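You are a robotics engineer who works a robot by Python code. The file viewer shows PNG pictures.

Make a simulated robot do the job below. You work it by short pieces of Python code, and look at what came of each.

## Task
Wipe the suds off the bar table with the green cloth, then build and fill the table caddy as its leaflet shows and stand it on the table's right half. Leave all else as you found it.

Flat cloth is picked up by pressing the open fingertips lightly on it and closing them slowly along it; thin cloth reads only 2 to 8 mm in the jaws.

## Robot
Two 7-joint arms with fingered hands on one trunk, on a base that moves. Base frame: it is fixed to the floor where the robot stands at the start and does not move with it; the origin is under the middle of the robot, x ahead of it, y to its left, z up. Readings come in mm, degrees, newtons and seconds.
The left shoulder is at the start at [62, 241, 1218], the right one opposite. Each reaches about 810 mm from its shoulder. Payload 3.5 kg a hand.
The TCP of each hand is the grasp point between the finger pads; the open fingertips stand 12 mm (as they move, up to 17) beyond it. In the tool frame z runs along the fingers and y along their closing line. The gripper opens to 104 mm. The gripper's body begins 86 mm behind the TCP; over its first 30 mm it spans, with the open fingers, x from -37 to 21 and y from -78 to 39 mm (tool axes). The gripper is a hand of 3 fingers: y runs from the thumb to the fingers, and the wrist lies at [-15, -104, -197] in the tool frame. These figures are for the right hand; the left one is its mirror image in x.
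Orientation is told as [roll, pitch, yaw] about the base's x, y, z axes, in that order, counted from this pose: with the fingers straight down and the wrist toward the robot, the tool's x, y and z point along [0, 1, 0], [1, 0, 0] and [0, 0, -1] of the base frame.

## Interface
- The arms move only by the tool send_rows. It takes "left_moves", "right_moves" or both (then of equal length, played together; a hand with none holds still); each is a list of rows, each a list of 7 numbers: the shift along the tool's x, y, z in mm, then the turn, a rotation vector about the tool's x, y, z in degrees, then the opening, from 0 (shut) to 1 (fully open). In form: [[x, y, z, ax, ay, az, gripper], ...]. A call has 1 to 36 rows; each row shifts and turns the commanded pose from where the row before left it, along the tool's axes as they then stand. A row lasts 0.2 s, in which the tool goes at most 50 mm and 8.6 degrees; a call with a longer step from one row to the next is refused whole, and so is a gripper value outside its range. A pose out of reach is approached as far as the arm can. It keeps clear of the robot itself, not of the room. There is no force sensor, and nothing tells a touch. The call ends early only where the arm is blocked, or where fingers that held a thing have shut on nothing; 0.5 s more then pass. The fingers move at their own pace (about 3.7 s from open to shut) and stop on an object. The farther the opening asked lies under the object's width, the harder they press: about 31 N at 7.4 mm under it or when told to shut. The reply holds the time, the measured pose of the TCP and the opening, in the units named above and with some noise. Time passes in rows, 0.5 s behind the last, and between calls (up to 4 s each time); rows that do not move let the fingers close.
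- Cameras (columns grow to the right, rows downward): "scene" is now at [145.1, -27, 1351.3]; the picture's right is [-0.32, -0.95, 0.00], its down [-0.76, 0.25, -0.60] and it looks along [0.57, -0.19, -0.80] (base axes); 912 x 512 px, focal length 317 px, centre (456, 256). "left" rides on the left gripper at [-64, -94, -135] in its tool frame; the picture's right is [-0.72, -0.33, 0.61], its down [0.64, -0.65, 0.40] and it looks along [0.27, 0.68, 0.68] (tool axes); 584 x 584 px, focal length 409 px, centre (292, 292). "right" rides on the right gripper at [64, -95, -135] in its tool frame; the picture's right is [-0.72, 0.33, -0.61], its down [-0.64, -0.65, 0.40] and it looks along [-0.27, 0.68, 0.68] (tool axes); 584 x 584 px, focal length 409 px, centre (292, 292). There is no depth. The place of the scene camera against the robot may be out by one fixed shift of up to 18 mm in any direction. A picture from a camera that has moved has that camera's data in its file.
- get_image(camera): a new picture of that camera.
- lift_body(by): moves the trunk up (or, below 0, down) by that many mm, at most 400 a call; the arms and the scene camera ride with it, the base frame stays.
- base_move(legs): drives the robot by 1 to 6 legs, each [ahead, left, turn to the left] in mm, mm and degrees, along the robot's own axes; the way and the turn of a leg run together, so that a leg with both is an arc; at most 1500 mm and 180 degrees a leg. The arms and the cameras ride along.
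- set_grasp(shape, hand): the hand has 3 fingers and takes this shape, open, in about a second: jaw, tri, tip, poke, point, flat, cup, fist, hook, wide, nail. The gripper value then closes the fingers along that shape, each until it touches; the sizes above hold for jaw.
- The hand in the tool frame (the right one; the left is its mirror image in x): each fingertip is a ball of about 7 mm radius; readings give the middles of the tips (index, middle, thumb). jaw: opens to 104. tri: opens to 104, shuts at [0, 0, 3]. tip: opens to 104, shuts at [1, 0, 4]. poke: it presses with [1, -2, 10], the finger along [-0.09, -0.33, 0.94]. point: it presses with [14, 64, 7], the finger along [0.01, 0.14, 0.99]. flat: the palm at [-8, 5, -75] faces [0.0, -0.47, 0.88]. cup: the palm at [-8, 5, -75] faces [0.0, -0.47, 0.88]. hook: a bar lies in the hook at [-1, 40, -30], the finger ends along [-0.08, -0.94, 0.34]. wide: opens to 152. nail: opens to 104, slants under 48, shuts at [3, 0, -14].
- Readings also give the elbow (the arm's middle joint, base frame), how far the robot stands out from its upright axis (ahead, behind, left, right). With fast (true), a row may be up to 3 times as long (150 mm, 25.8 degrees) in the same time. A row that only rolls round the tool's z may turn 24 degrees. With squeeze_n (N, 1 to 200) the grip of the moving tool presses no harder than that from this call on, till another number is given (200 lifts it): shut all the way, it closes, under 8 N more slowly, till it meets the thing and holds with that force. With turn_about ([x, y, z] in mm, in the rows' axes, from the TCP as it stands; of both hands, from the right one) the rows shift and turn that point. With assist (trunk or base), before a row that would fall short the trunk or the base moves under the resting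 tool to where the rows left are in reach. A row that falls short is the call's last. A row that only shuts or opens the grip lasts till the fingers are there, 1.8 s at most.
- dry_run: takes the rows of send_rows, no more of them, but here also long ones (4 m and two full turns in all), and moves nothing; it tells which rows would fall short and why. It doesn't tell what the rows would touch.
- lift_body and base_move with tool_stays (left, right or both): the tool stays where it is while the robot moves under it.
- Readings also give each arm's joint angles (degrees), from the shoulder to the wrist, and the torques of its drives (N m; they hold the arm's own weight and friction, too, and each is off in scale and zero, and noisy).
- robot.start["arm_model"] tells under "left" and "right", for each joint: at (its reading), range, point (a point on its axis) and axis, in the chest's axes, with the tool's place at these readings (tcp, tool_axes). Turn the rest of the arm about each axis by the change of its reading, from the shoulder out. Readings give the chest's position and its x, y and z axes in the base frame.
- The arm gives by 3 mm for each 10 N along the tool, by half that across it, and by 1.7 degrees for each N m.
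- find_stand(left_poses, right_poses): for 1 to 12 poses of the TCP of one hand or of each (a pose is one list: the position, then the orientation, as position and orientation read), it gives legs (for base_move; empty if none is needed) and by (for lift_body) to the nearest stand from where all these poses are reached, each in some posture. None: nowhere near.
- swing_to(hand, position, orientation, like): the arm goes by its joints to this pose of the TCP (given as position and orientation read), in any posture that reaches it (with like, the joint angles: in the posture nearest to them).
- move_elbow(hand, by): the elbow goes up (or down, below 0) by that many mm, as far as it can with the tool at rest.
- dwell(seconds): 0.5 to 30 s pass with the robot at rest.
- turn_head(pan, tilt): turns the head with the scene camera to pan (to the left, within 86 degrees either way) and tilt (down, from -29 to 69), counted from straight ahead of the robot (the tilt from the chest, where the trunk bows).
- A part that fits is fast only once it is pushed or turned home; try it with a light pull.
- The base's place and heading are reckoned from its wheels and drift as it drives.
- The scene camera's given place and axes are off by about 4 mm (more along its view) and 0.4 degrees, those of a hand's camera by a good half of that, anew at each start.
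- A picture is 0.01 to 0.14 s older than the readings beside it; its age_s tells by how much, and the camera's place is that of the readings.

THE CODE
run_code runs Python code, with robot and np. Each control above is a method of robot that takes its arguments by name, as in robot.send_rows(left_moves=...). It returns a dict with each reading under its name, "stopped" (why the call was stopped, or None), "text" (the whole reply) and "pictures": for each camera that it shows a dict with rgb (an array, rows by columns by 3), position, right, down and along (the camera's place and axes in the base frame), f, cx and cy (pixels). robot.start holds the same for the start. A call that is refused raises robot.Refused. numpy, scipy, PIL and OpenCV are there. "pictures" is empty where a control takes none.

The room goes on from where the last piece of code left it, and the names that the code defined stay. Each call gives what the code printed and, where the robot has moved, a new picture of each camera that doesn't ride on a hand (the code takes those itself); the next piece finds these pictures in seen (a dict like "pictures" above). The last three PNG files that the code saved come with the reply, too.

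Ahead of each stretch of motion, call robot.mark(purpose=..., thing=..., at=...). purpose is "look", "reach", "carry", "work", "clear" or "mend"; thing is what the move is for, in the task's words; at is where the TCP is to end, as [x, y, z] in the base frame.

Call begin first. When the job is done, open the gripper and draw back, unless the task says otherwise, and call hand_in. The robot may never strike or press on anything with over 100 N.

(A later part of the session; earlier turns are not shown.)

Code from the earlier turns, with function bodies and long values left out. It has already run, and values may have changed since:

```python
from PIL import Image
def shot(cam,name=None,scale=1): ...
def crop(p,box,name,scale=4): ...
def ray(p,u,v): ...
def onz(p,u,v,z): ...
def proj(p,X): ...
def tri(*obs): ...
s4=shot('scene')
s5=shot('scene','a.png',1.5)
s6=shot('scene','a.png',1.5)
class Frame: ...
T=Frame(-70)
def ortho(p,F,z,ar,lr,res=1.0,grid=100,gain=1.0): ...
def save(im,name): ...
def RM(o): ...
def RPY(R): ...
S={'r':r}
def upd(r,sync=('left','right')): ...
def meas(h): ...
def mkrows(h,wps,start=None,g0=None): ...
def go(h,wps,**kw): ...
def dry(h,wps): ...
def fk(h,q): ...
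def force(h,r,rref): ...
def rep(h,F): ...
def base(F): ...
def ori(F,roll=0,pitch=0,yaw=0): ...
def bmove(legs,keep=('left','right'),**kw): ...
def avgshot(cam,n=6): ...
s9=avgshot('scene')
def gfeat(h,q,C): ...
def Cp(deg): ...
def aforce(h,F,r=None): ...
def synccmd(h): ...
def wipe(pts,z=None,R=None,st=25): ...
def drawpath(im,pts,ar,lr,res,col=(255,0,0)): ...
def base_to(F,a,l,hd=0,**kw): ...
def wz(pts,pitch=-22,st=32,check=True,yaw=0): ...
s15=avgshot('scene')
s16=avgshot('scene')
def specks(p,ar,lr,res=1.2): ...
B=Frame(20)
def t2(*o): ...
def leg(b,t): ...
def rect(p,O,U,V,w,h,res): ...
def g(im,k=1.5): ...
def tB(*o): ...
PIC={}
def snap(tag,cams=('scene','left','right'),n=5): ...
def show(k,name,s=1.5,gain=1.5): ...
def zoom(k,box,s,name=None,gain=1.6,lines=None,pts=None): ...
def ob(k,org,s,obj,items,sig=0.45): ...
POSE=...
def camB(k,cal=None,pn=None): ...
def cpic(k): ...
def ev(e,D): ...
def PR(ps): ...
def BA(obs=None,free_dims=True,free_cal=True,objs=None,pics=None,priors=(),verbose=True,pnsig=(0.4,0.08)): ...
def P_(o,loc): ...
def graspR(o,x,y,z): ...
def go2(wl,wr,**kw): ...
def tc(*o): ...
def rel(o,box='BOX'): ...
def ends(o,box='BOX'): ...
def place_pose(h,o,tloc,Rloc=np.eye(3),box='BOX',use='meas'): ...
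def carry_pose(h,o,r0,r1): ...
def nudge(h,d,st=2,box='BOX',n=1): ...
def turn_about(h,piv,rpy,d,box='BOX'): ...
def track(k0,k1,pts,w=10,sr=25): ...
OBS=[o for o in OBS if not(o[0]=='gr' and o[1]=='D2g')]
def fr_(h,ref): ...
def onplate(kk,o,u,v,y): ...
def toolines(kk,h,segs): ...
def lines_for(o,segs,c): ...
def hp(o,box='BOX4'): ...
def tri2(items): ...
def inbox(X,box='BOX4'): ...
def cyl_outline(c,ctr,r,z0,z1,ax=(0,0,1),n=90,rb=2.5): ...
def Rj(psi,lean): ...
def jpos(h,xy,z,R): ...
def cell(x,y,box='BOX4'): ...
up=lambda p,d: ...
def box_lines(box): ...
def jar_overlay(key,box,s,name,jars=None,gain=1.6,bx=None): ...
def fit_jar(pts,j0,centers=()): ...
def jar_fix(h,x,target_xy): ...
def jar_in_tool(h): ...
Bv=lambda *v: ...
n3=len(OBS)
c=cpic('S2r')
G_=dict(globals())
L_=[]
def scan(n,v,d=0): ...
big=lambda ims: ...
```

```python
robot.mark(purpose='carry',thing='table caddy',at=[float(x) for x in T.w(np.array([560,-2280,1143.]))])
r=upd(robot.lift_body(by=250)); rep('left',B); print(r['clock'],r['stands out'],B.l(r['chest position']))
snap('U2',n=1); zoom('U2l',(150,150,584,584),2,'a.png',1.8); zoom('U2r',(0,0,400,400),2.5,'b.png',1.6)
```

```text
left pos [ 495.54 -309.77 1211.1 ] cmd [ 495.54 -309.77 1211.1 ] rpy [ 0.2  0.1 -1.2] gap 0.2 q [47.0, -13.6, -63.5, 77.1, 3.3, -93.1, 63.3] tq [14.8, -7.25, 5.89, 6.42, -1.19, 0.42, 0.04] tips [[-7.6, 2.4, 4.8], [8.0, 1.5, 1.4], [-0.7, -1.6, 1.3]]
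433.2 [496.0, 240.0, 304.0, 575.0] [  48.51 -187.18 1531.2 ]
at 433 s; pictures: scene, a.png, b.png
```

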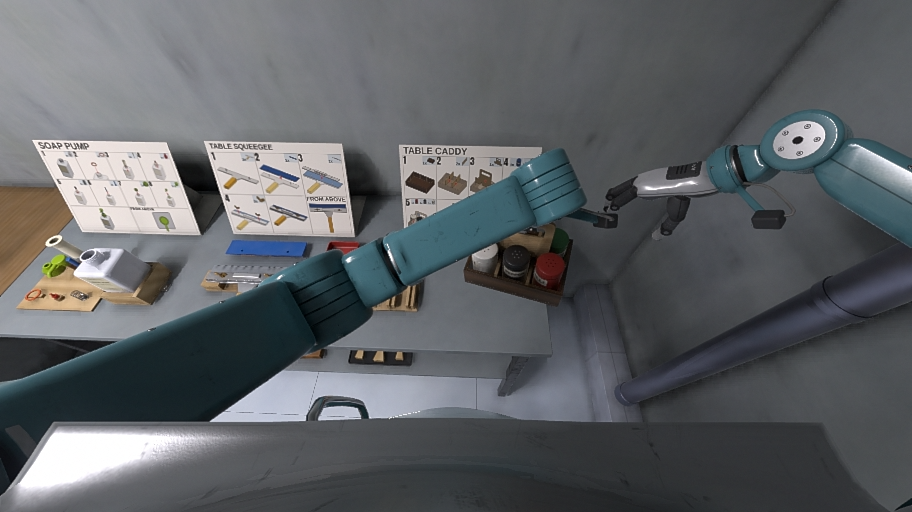

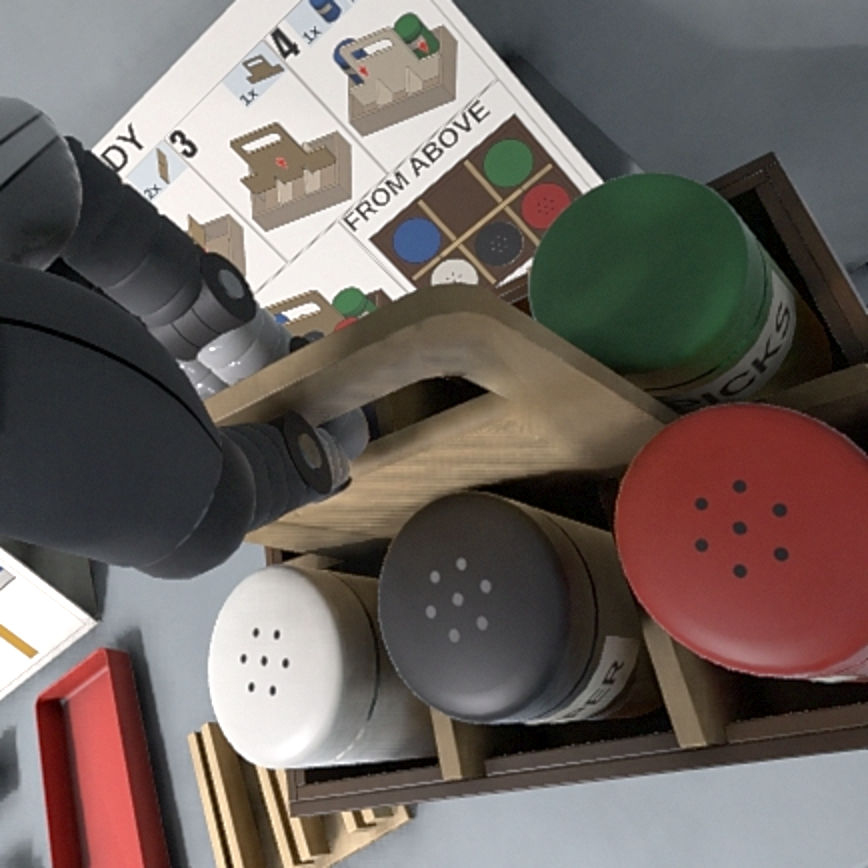

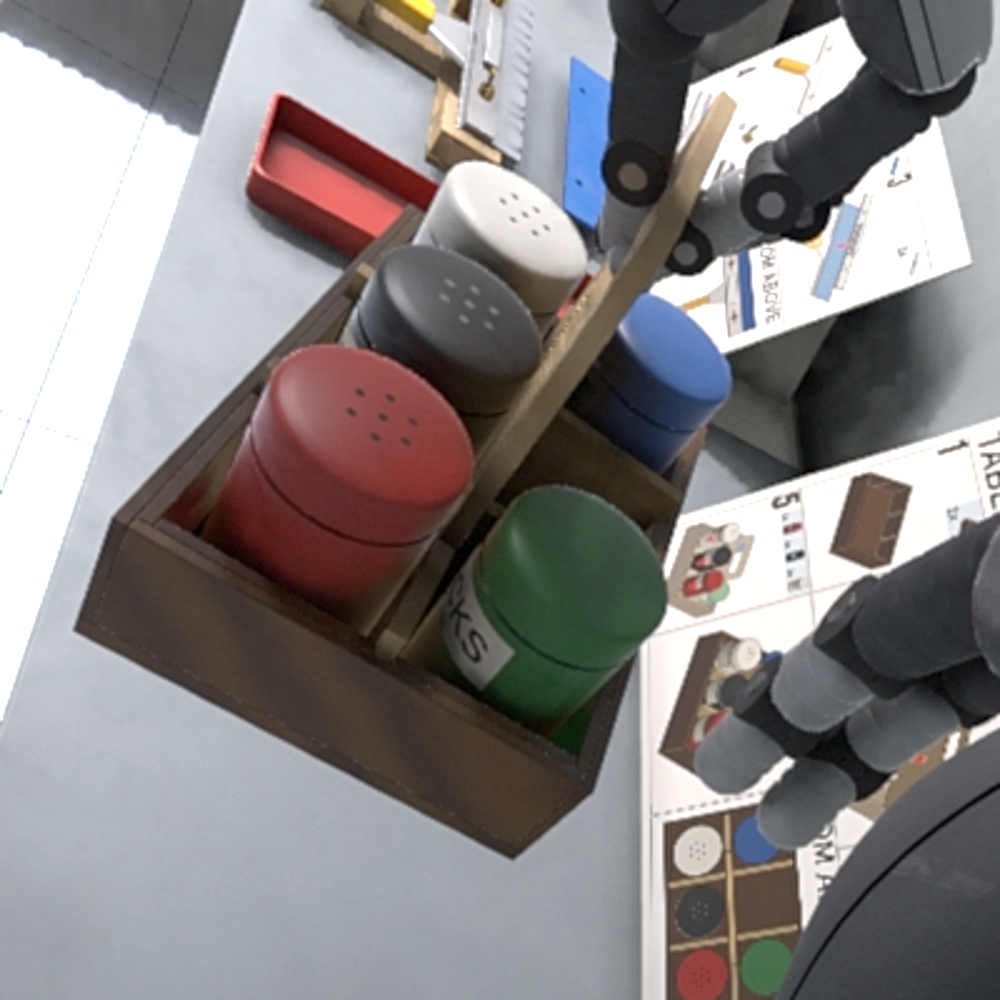

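```python
b=base(T); w1=[-40,-150,90]; w2=[-110,-1500,90]
r=upd(robot.base_move(legs=[leg(b,w1),leg(w1,w2)])); print(base(T),r['clock']); rep('left',T)
snap('V2',n=1); zoom('V2l',(150,150,584,584),2,'a.png',1.8); zoom('V2r',(0,0,400,400),2.5,'b.png',1.6)
```

```text
[ -117.28 -1460.46    89.2 ] 441.7
left pos [   13.22 -1015.67  1210.  ] cmd [   13.22 -1015.67  1210.  ] rpy [ 0.3  0.2 88. ] gap 0.2 q [47.1, -13.6, -63.6, 77.1, 3.3, -93.1, 63.4] tq [14.53, -7.87, 6.22, 5.97, -1.21, 0.51, 0.01] tips [[-7.6, 2.4, 4.8], [8.0, 1.5, 1.4], [-0.7, -1.6, 1.3]]
at 442 s; pictures: scene, a.png, b.png
```

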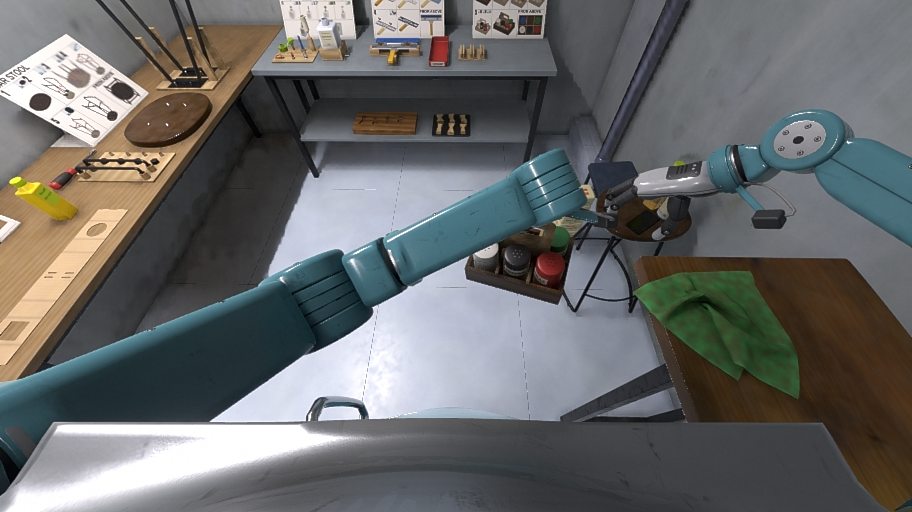

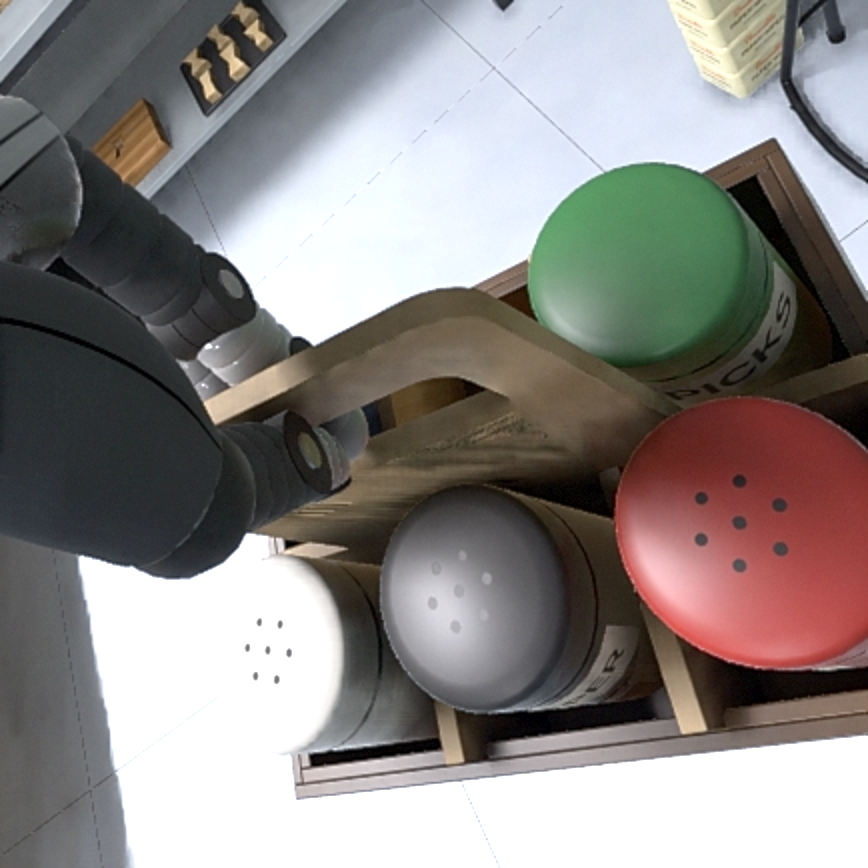

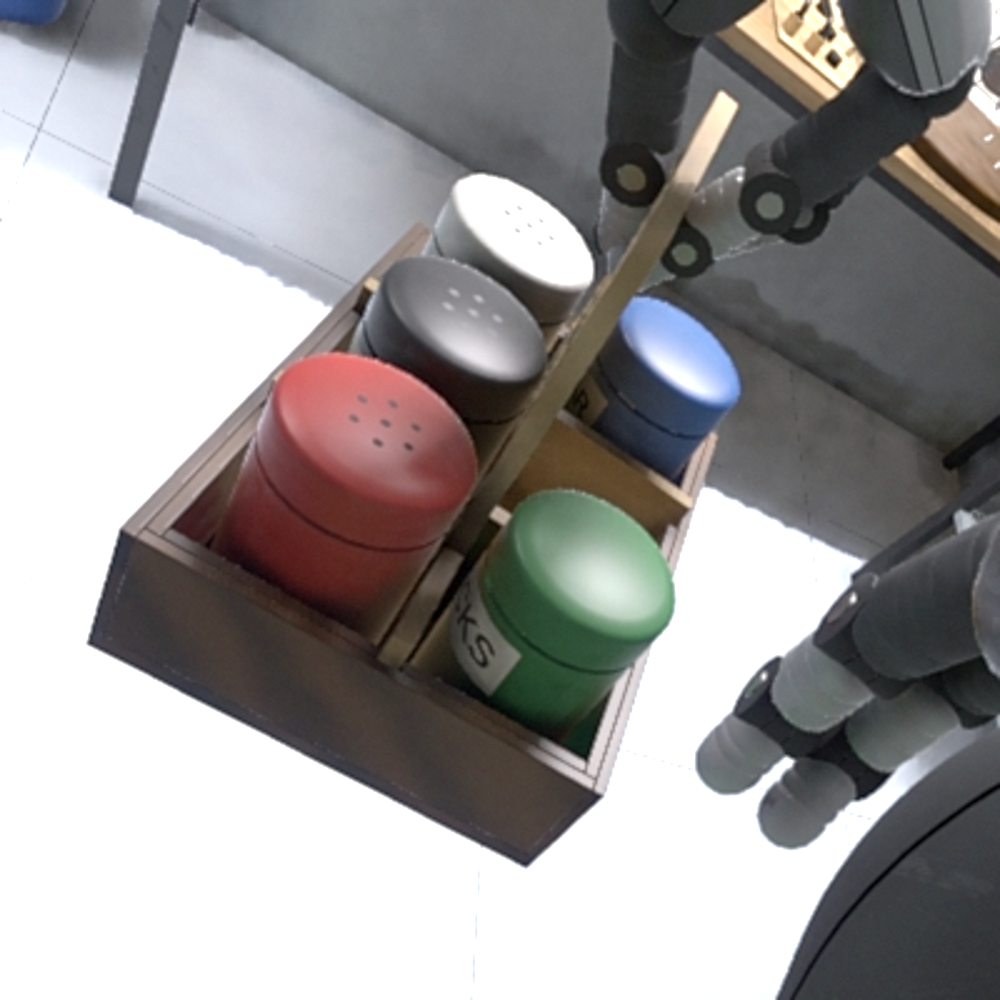

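```python
B2T=lambda X: T.l(B.w(np.array(X,float)))
c=cpic('V2s')
for uv in [(641,257),(848,259),(700,421)]: print(uv,B2T(onz(c,*uv,1002)), T.l(onz(PIC['V2s'],*uv,1002)))
e=B2T(onz(c,700,421,1002))[0]
if 300<e<380:
    b=base(T); w1=[-120,-2060,0]; w2=[25,-2190,0]
    r=upd(robot.base_move(legs=[leg(b,w1),leg(w1,w2)])); print(base(T),r['clock']); rep('left',T)
snap('W2',n=1); zoom('W2l',(150,150,584,584),2.5,'a.png',1.8); zoom('W2r',(0,0,350,400),3.5,'b.png',1.6); show('W2s','c.png',1.6,1.5)
```

```text
(641, 257) [ 354.64 -944.77 1002.  ] [ 352.88 -931.89 1002.  ]
(848, 259) [ 861.49 -959.96 1002.  ] [ 865.69 -944.4  1002.  ]
(700, 421) [  338.7  -1308.83  1002.  ] [  338.01 -1297.58  1002.  ]
[   28.16 -2187.98     1.7 ] 451.9
left pos [  478.08 -2297.68  1212.  ] cmd [  478.08 -2297.68  1212.  ] rpy [0.2 0.2 0.2] gap 0.2 q [47.1, -13.6, -63.6, 77.1, 3.3, -93.1, 63.4] tq [14.59, -7.81, 6.22, 5.76, -1.16, 0.37, 0.0] tips [[-7.6, 2.4, 4.8], [7.9, -0.5, 1.8], [-0.7, -1.6, 1.3]]
at 452 s; pictures: scene, a.png, b.png, c.png
```

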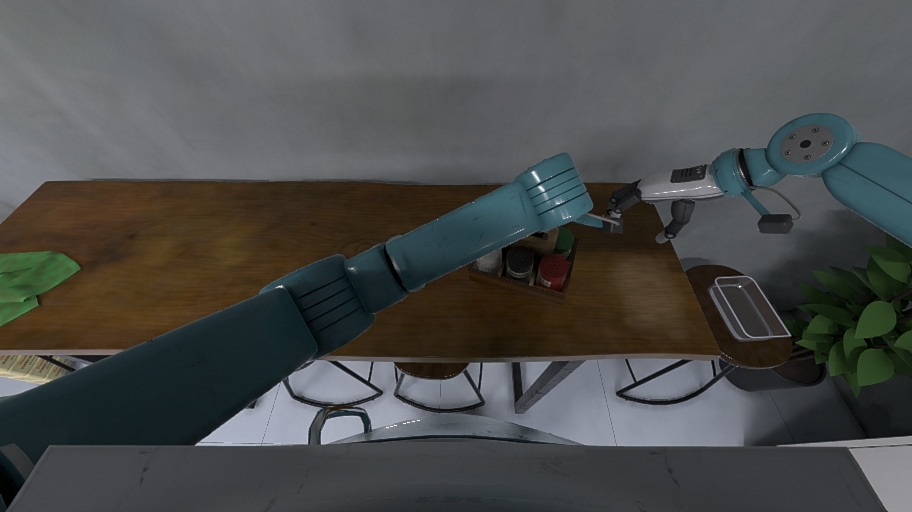

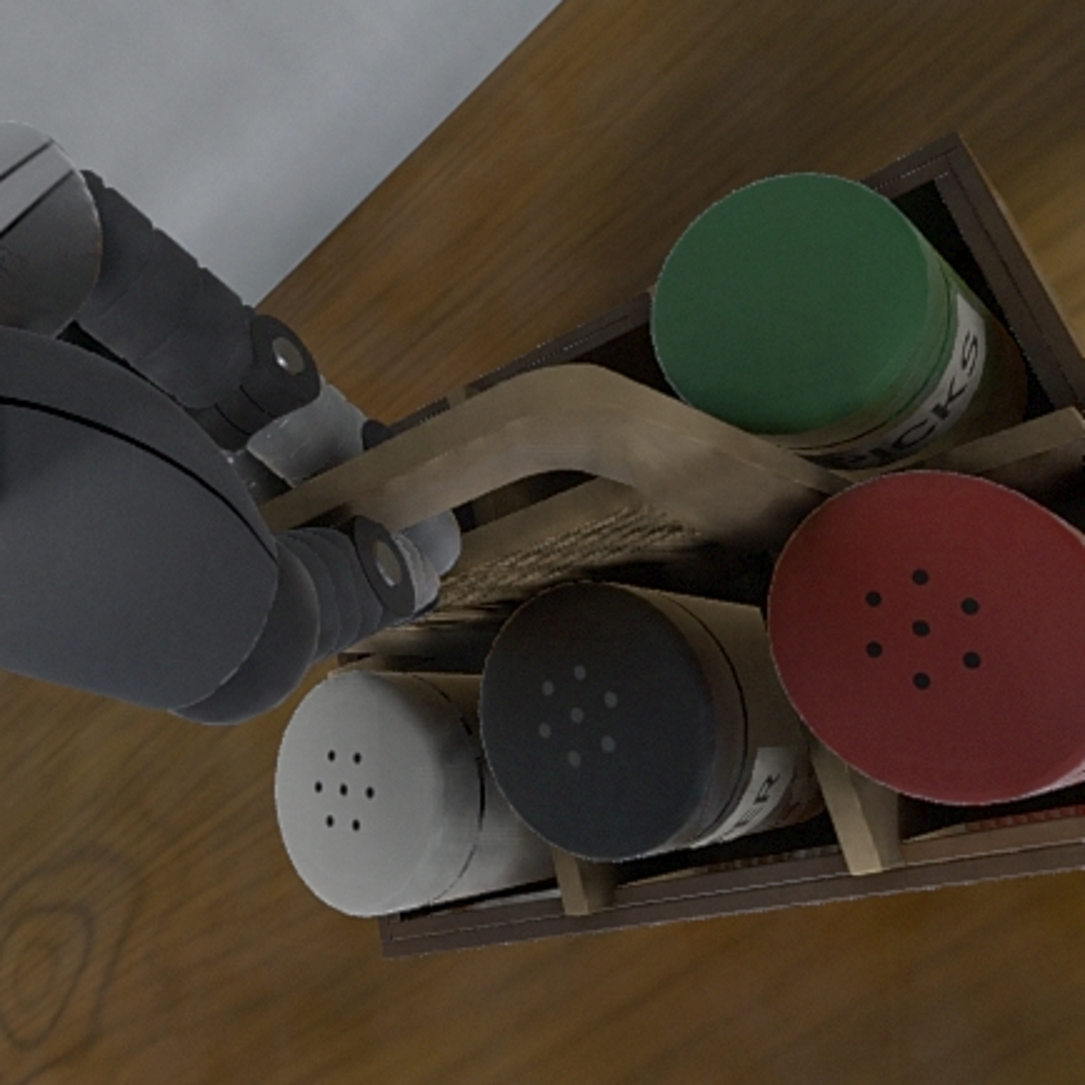

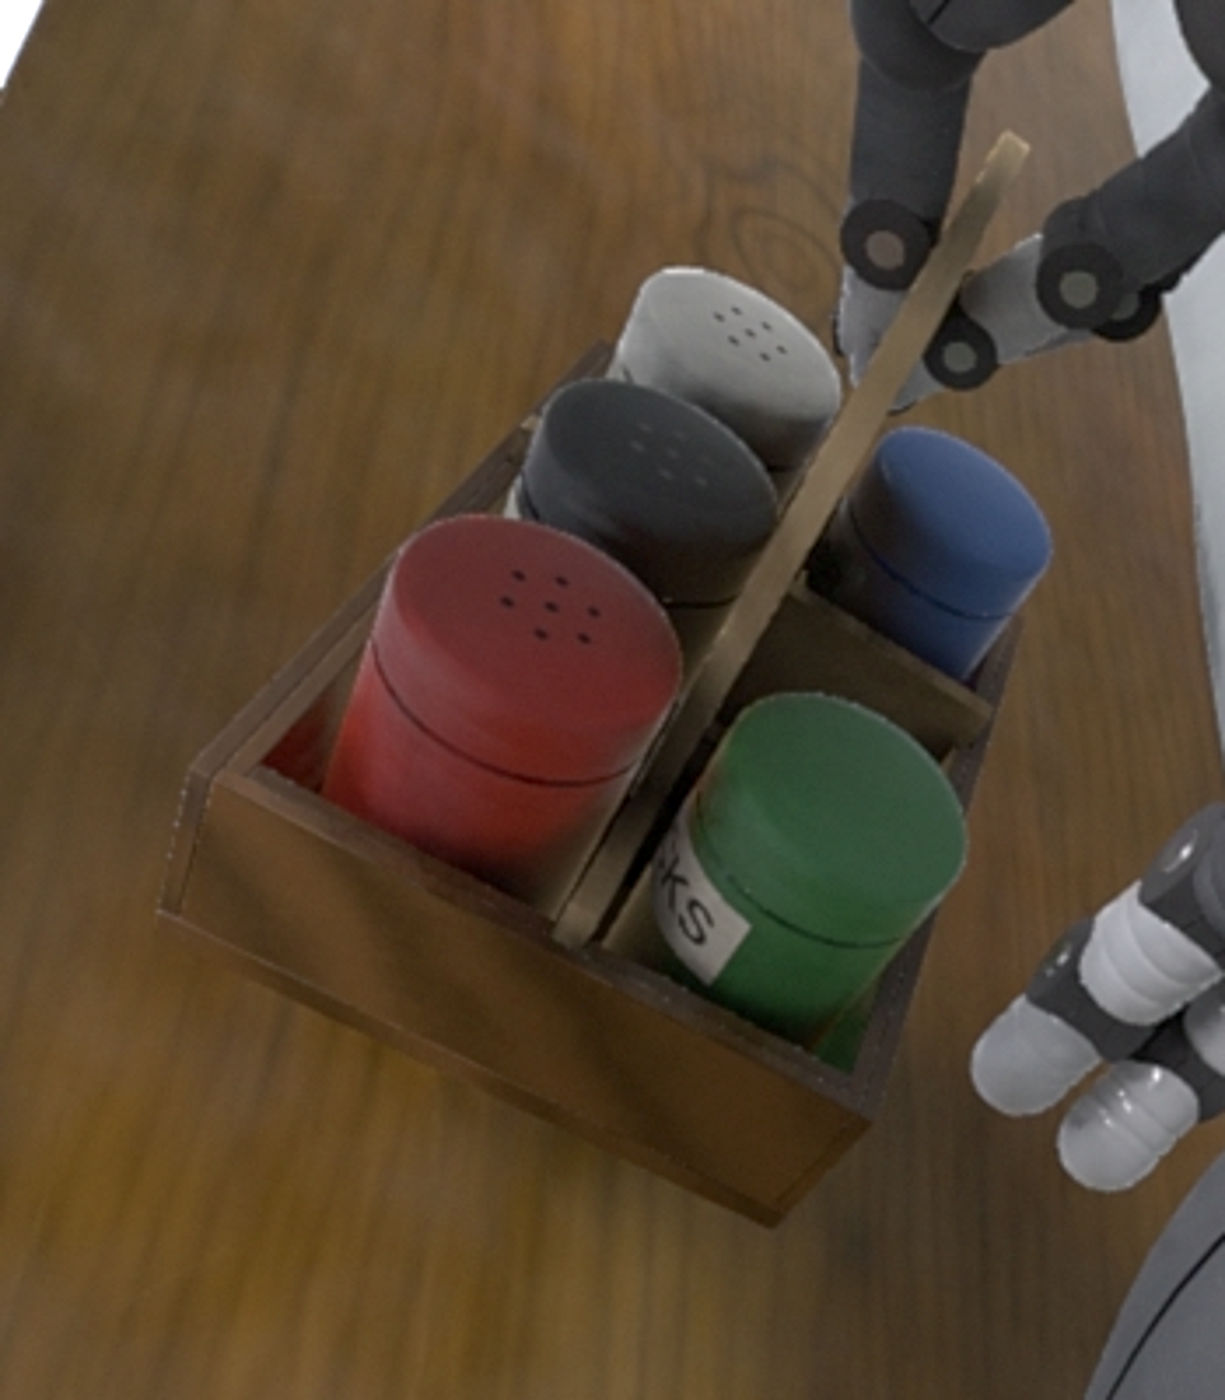

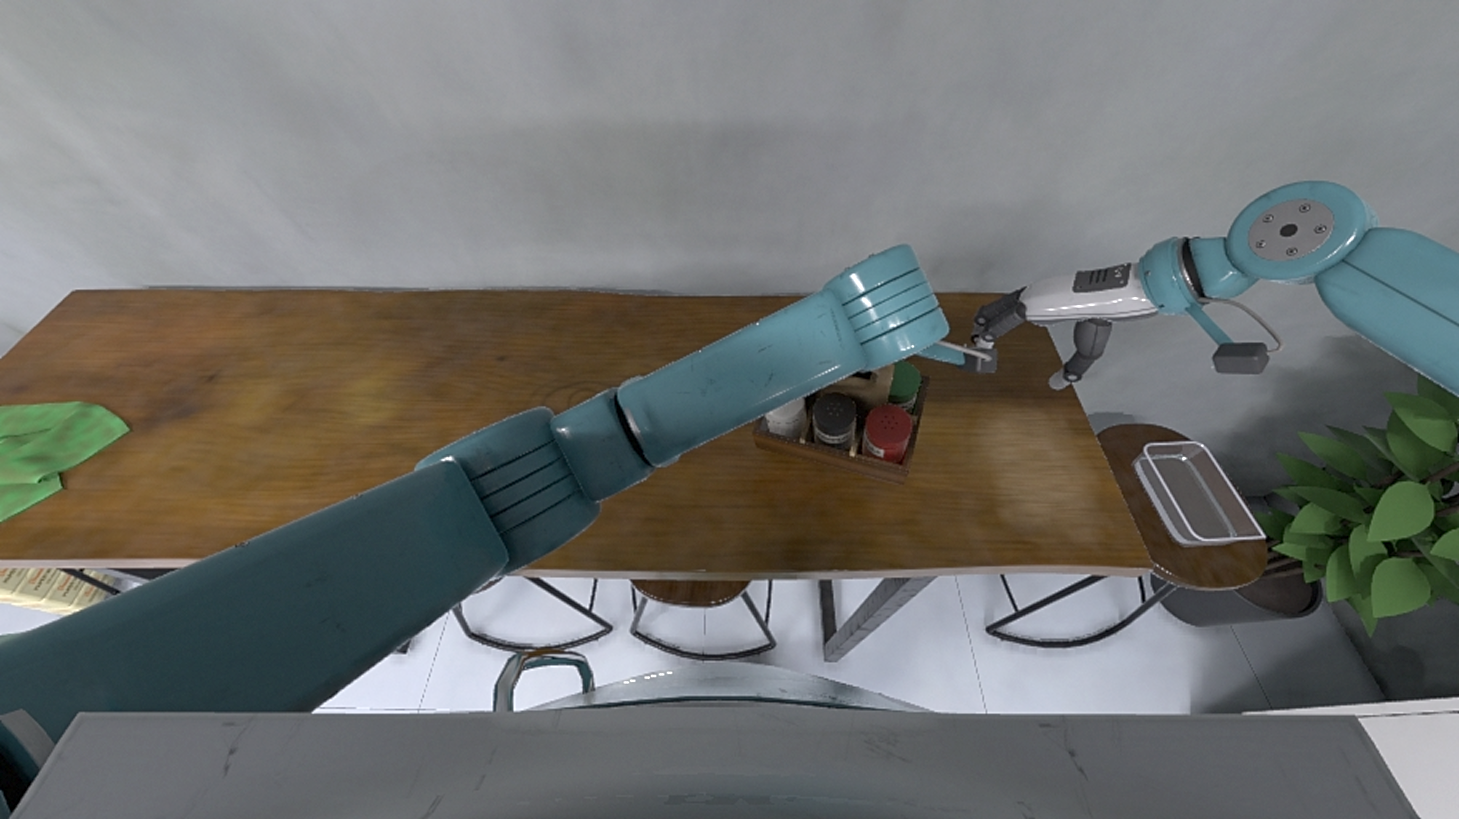

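```python
c=cpic('W2s')
for uv in [(74,290),(1033,293),(1152,567),(0,559),(600,570)]: print(uv,B2T(onz(c,uv[0]/1.6,uv[1]/1.6,1002)))
synccmd('left'); synccmd('right')
Tv=lambda *v: T.w(np.array(v,float))
pt=Tv(570,-2260,1141); Rt=ori(T,0,0,19)
print(dry('left',[(up(pt,40),Rt,None,15),(up(pt,-5),None,None,20),(up(pt,80),None,None,20)])[:400])
```

```text
(74, 290) [ 802.5  -936.97 1002.  ]
(1033, 293) [  828.18 -2728.83  1002.  ]
(1152, 567) [  322.94 -2724.47  1002.  ]
(0, 559) [  299.7  -1223.22  1002.  ]
(600, 570) [  303.11 -2013.94  1002.  ]
every row is in reach
left fingertips at the last pose, as now bent (base frame): [[-1933.0, -1315.0, 1217.0], [-1923.0, -1304.0, 1219.0], [-1930.0, -1307.0, 1220.0]]
at 456 s; pictures: scene
```

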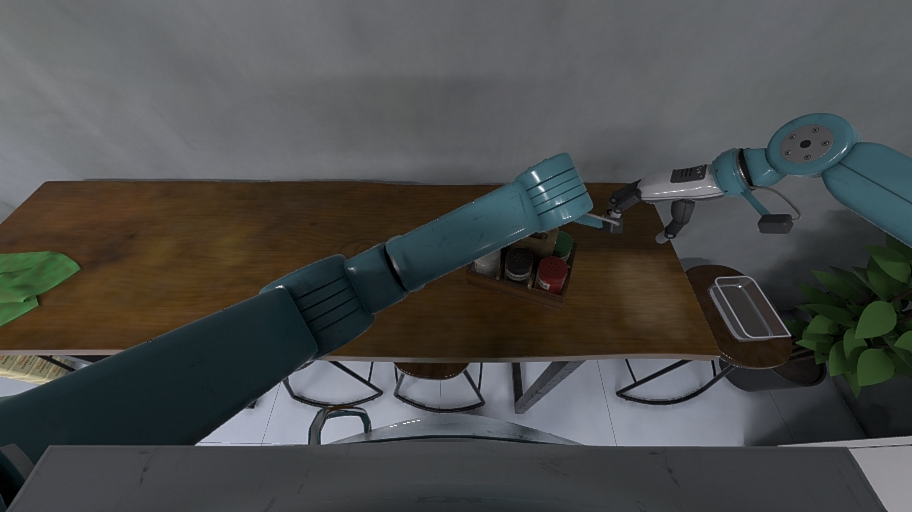

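```python
pt=Tv(560,-2268,1141); Rt=ori(T,0,0,19)
robot.mark(purpose='carry',thing='table caddy',at=[float(x) for x in pt])
go('left',[(up(pt,40),Rt,None,9),(up(pt,20),None,None,5)]); ref=S['r']
go('left',[(up(pt,2),None,None,2.5)]); f=T.l(force('left',S['r'],ref)); print(f); rep('left',T)
if f[2]<7.5:
    go('left',[(up(pt,-1),None,None,1.5)]); f=T.l(force('left',S['r'],ref)); print(f); rep('left',T)
snap('X2',n=3); zoom('X2l',(150,150,584,584),2.5,'a.png',1.8); zoom('X2r',(0,0,400,400),3.2,'b.png',1.8)
```

```text
[0.72 0.36 1.12]
left pos [  560.22 -2267.02  1144.  ] cmd [  560. -2268.  1143.] rpy [-0.3  0.  19.1] gap 0.2 q [61.9, -21.5, -82.1, 35.5, 22.0, -72.5, 85.2] tq [16.07, -5.56, 4.37, 2.83, -1.17, 0.15, 0.0] tips [[-7.6, 2.4, 4.8], [7.9, -0.5, 1.8], [-0.7, -1.6, 1.3]]
[0.69 0.38 0.89]
left pos [  560.65 -2268.46  1141.2 ] cmd [  560. -2268.  1140.] rpy [-0.3  0.  19.1] gap 0.2 q [61.7, -21.9, -82.1, 34.6, 21.9, -71.9, 85.2] tq [15.85, -5.66, 3.88, 3.1, -1.25, 0.14, 0.06] tips [[-7.6, 2.4, 4.8], [7.9, -0.5, 1.8], [-0.7, -1.6, 1.3]]
at 462 s; pictures: scene, a.png, b.png
```

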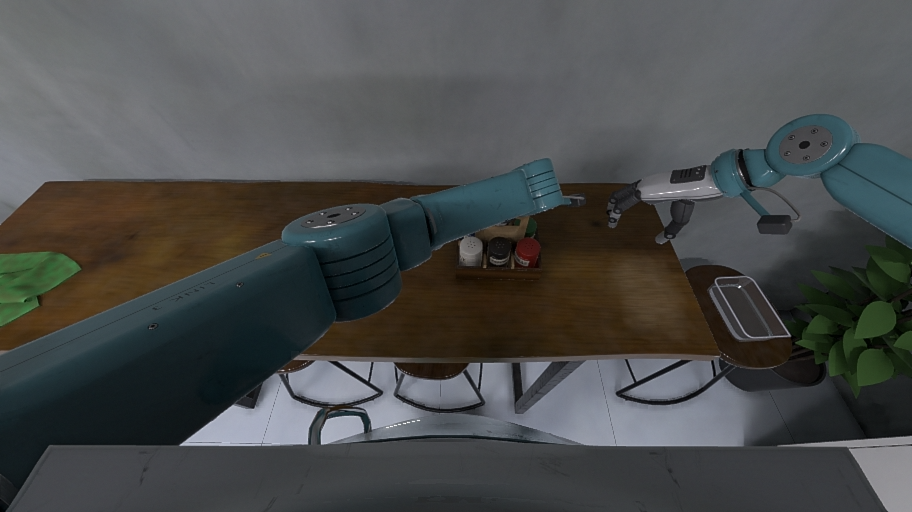

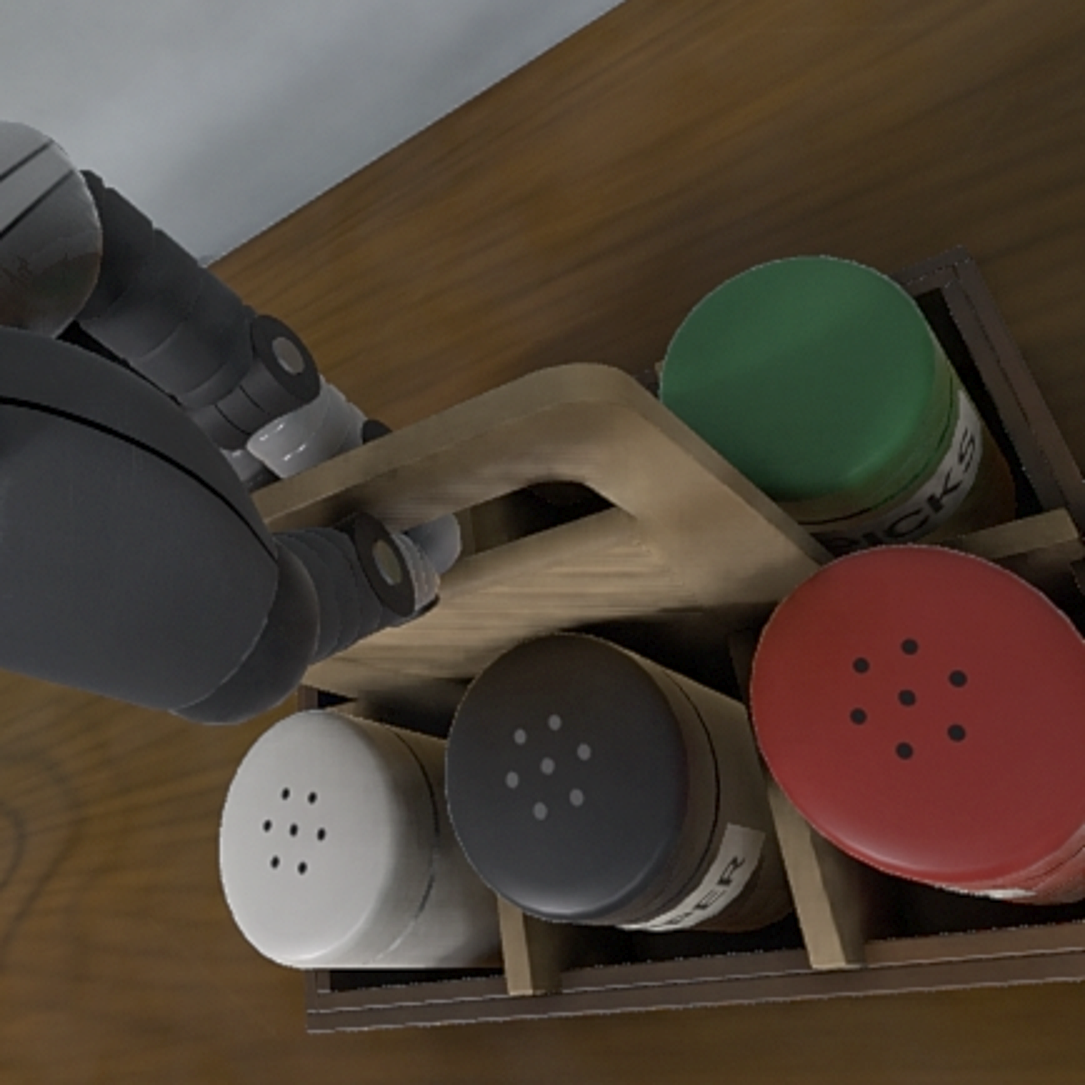

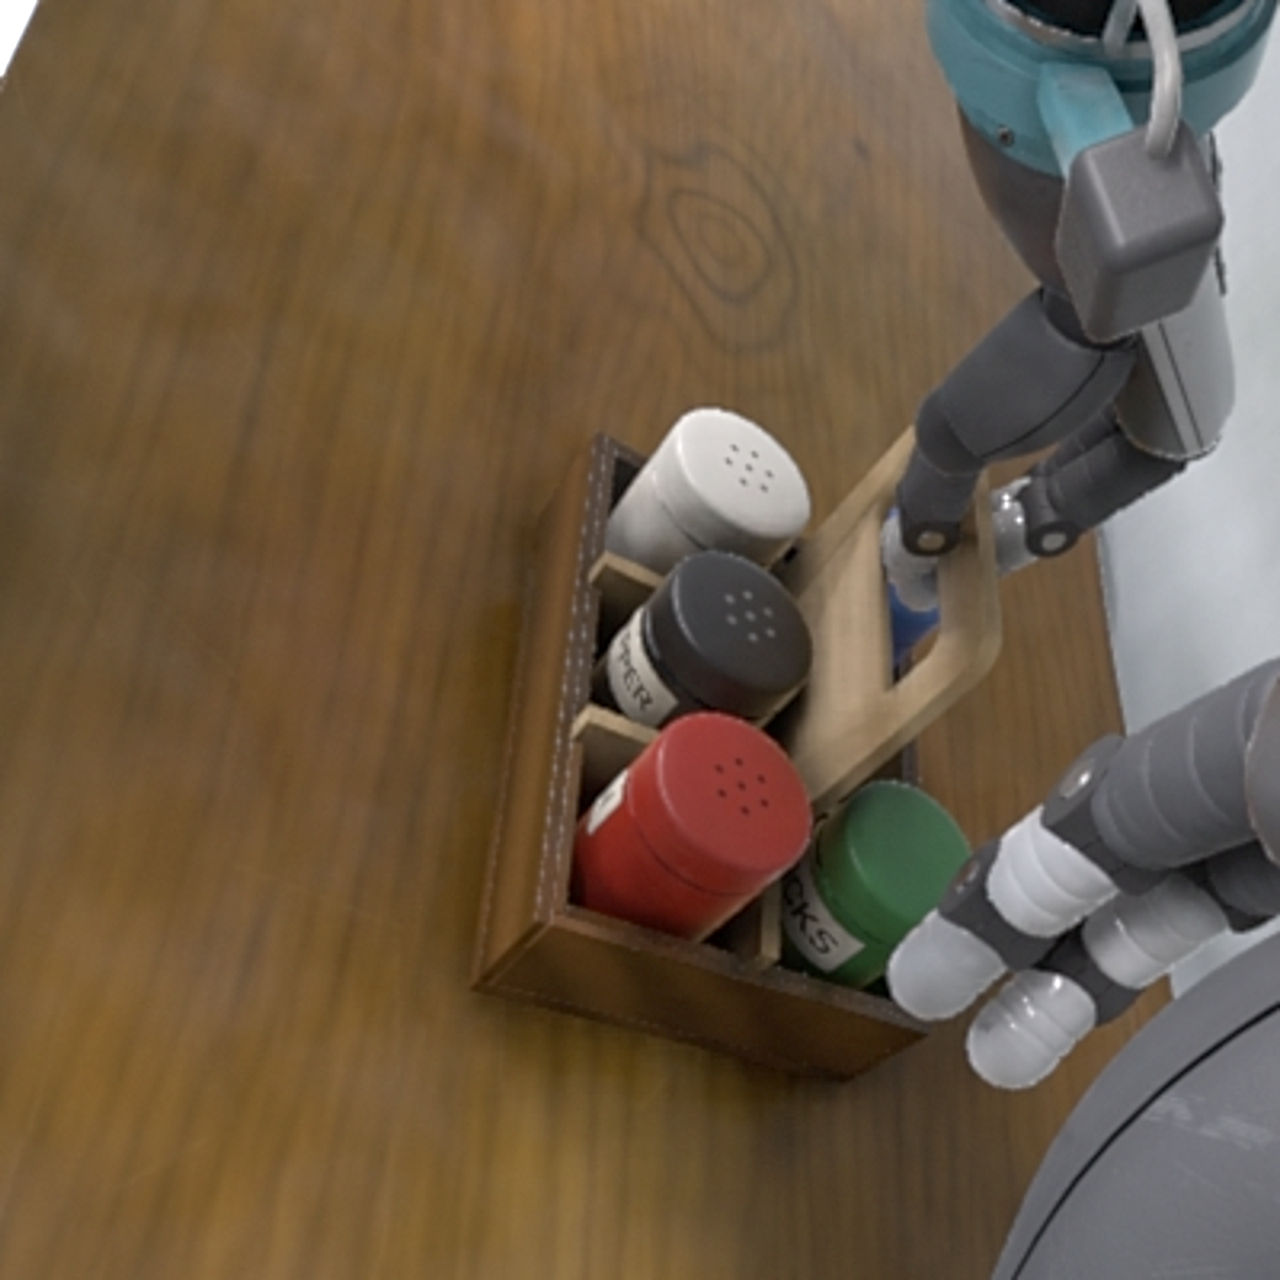

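```python
n4=len(OBS); POSE['CAD2']=np.array([*B.l(Tv(560,-2268,1050)),0,0,-90.])
ob('X2r',(0,0),3.2,'CAD2',[('-W,-L,0',535,922),('-W,L,0',598,431),('-W,-L,-H',471,988),('W,-L,-H',848,1080),('-W+t,-L+t,0',567,903),('-W+t,L-t,0',616,457)])
ob('X2l',(150,150),2.5,'CAD2',[('W,-L,0',965,244),('-W,L,0',306,1035),('W-t,-L+t,0',941,286),('-W+t,L-t,0',330,992)])
BA(obs=OBS[n4:],free_dims=False,free_cal=False)
print('corners z',[round(P_('CAD2',[x*67.7,y*97.7,-49.1])[2],1) for x in(-1,1) for y in(-1,1)])
for dz in (-4.5,-7.5):
    go('left',[(up(pt,dz),None,None,1.8)]); f=T.l(force('left',S['r'],ref)); print(f); rep('left',T)
    if f[2]>7: break
snap('Y2',n=3); zoom('Y2r',(0,0,400,400),3.2,'b.png',1.8)
print(track('X2r','Y2r',[(u/3.2,v/3.2) for u,v in [(535,922),(598,431),(742,786),(749,468),(848,1080),(930,540),(720,240)]],7,8))
```

```text
rms px 0.33425172661309216
P CAD2 [-2269.27  -564.63  1050.77    -0.28    -0.92   -91.29] +- [0.47 0.47 0.5  0.24 0.31 0.11]
N X2l [-0.06  0.01  0.26  0.02 -0.01  0.01] +- [0.37 0.37 0.41 0.07 0.07 0.07]
N X2r [-0.01  0.06 -0.26  0.   -0.02 -0.01] +- [0.36 0.37 0.41 0.06 0.06 0.07]
corners z [np.float64(1001.1), np.float64(1000.1), np.float64(1003.2), np.float64(1002.3)]
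[1.41 0.59 6.05]
left pos [  560.26 -2270.13  1138.9 ] cmd [  560.  -2268.   1136.5] rpy [-0.3 -0.1 19. ] gap 0.2 q [61.5, -22.2, -82.2, 34.0, 21.7, -71.5, 85.3] tq [13.39, -5.19, 3.56, 2.27, -0.56, 0.04, -0.06] tips [[-7.6, 2.4, 4.8], [7.9, -0.5, 1.8], [-0.7, -1.6, 1.3]]
[2.64 0.35 7.65]
left pos [  560.58 -2268.96  1136.7 ] cmd [  560.  -2268.   1133.5] rpy [-0.3 -0.1 19. ] gap 0.2 q [61.2, -22.6, -82.2, 32.9, 21.5, -70.7, 85.2] tq [11.83, -4.79, 2.86, 2.56, -0.27, -0.16, -0.05] tips [[-7.6, 2.4, 4.8], [8.0, 0.4, 1.4], [-0.7, -0.7, 0.4]]
[[-0.86  0.86  0.97]
 [ 0.03 -0.12  0.97]
 [-0.93  1.06  0.99]
 [-0.03  0.52  0.89]
 [-0.65 -0.02  0.98]
 [-3.2   3.61  0.92]
 [ 0.05  0.15  0.98]]
at 464 s; pictures: scene, b.png
```

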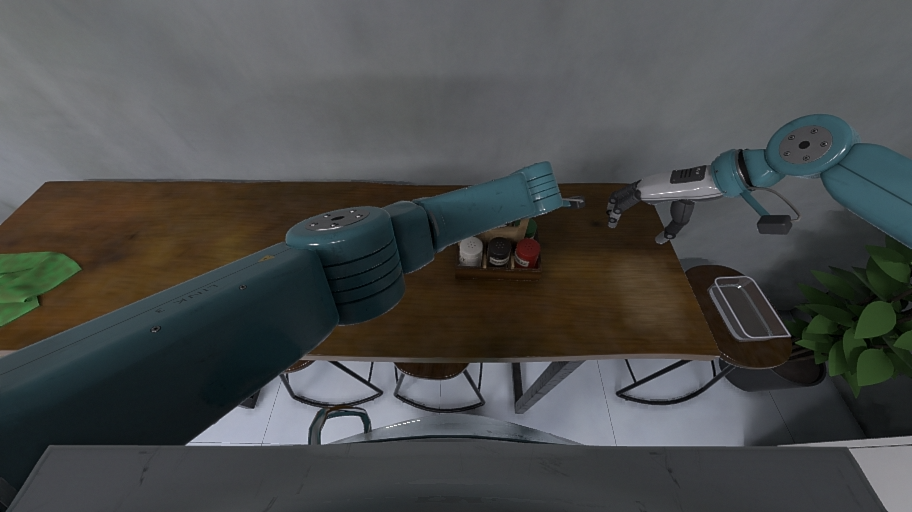

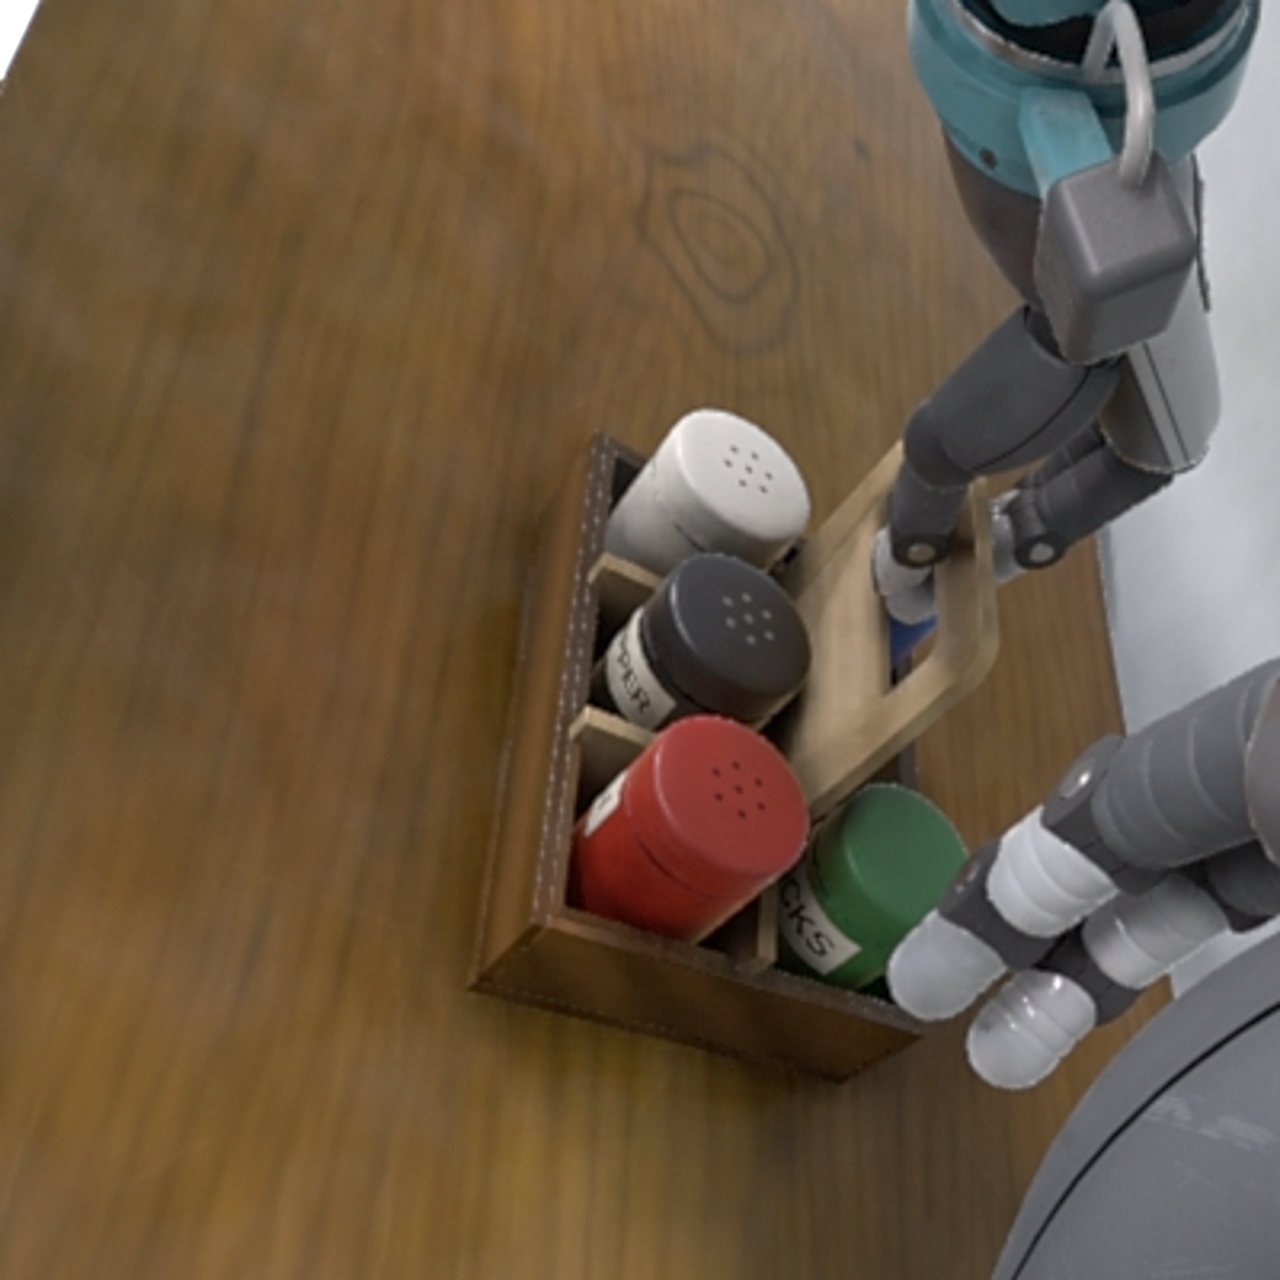

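```python
pe=Tv(420,-2000,1290)
robot.mark(purpose='clear',thing='table caddy',at=[float(x) for x in pe])
go('left',[(None,None,0.45,3,1)]); rep('left',T)
if S['r']['left_finger_gap']>35:
    go('left',[(up(pt,65),None,0.7,14),(pe,ori(T,0,0,0),1.0,30)],squeeze_n=200); rep('left',T)
snap('Z2',n=6); show('Z2s','a.png',1.7,1.6); show('Z2l','b.png',2,1.7); show('Z2r','c.png',2,1.7)
```

```text
left pos [  560.14 -2268.7   1134.6 ] cmd [  560.  -2268.   1133.5] rpy [-0.3 -0.1 19. ] gap 46.4 q [61.1, -23.1, -82.2, 31.8, 21.4, -70.0, 85.1] tq [12.98, -4.62, 3.04, 2.18, -0.54, 0.05, -0.03] tips [[-5.9, 30.6, 4.1], [11.1, 29.6, 4.1], [-0.7, -30.4, 2.7]]
left pos [  421.21 -2001.89  1288.4 ] cmd [  420. -2000.  1290.] rpy [-0.3  0.  -0.1] gap 96.5 q [71.9, 52.1, -80.2, 133.9, 42.5, -86.5, 78.6] tq [10.12, 0.82, 7.47, 1.12, -0.49, 0.03, 0.01] tips [[-6.3, 54.2, 3.9], [11.5, 58.4, 3.6], [0.2, -60.6, 1.0]]
at 470 s; pictures: scene, a.png, b.png, c.png
```

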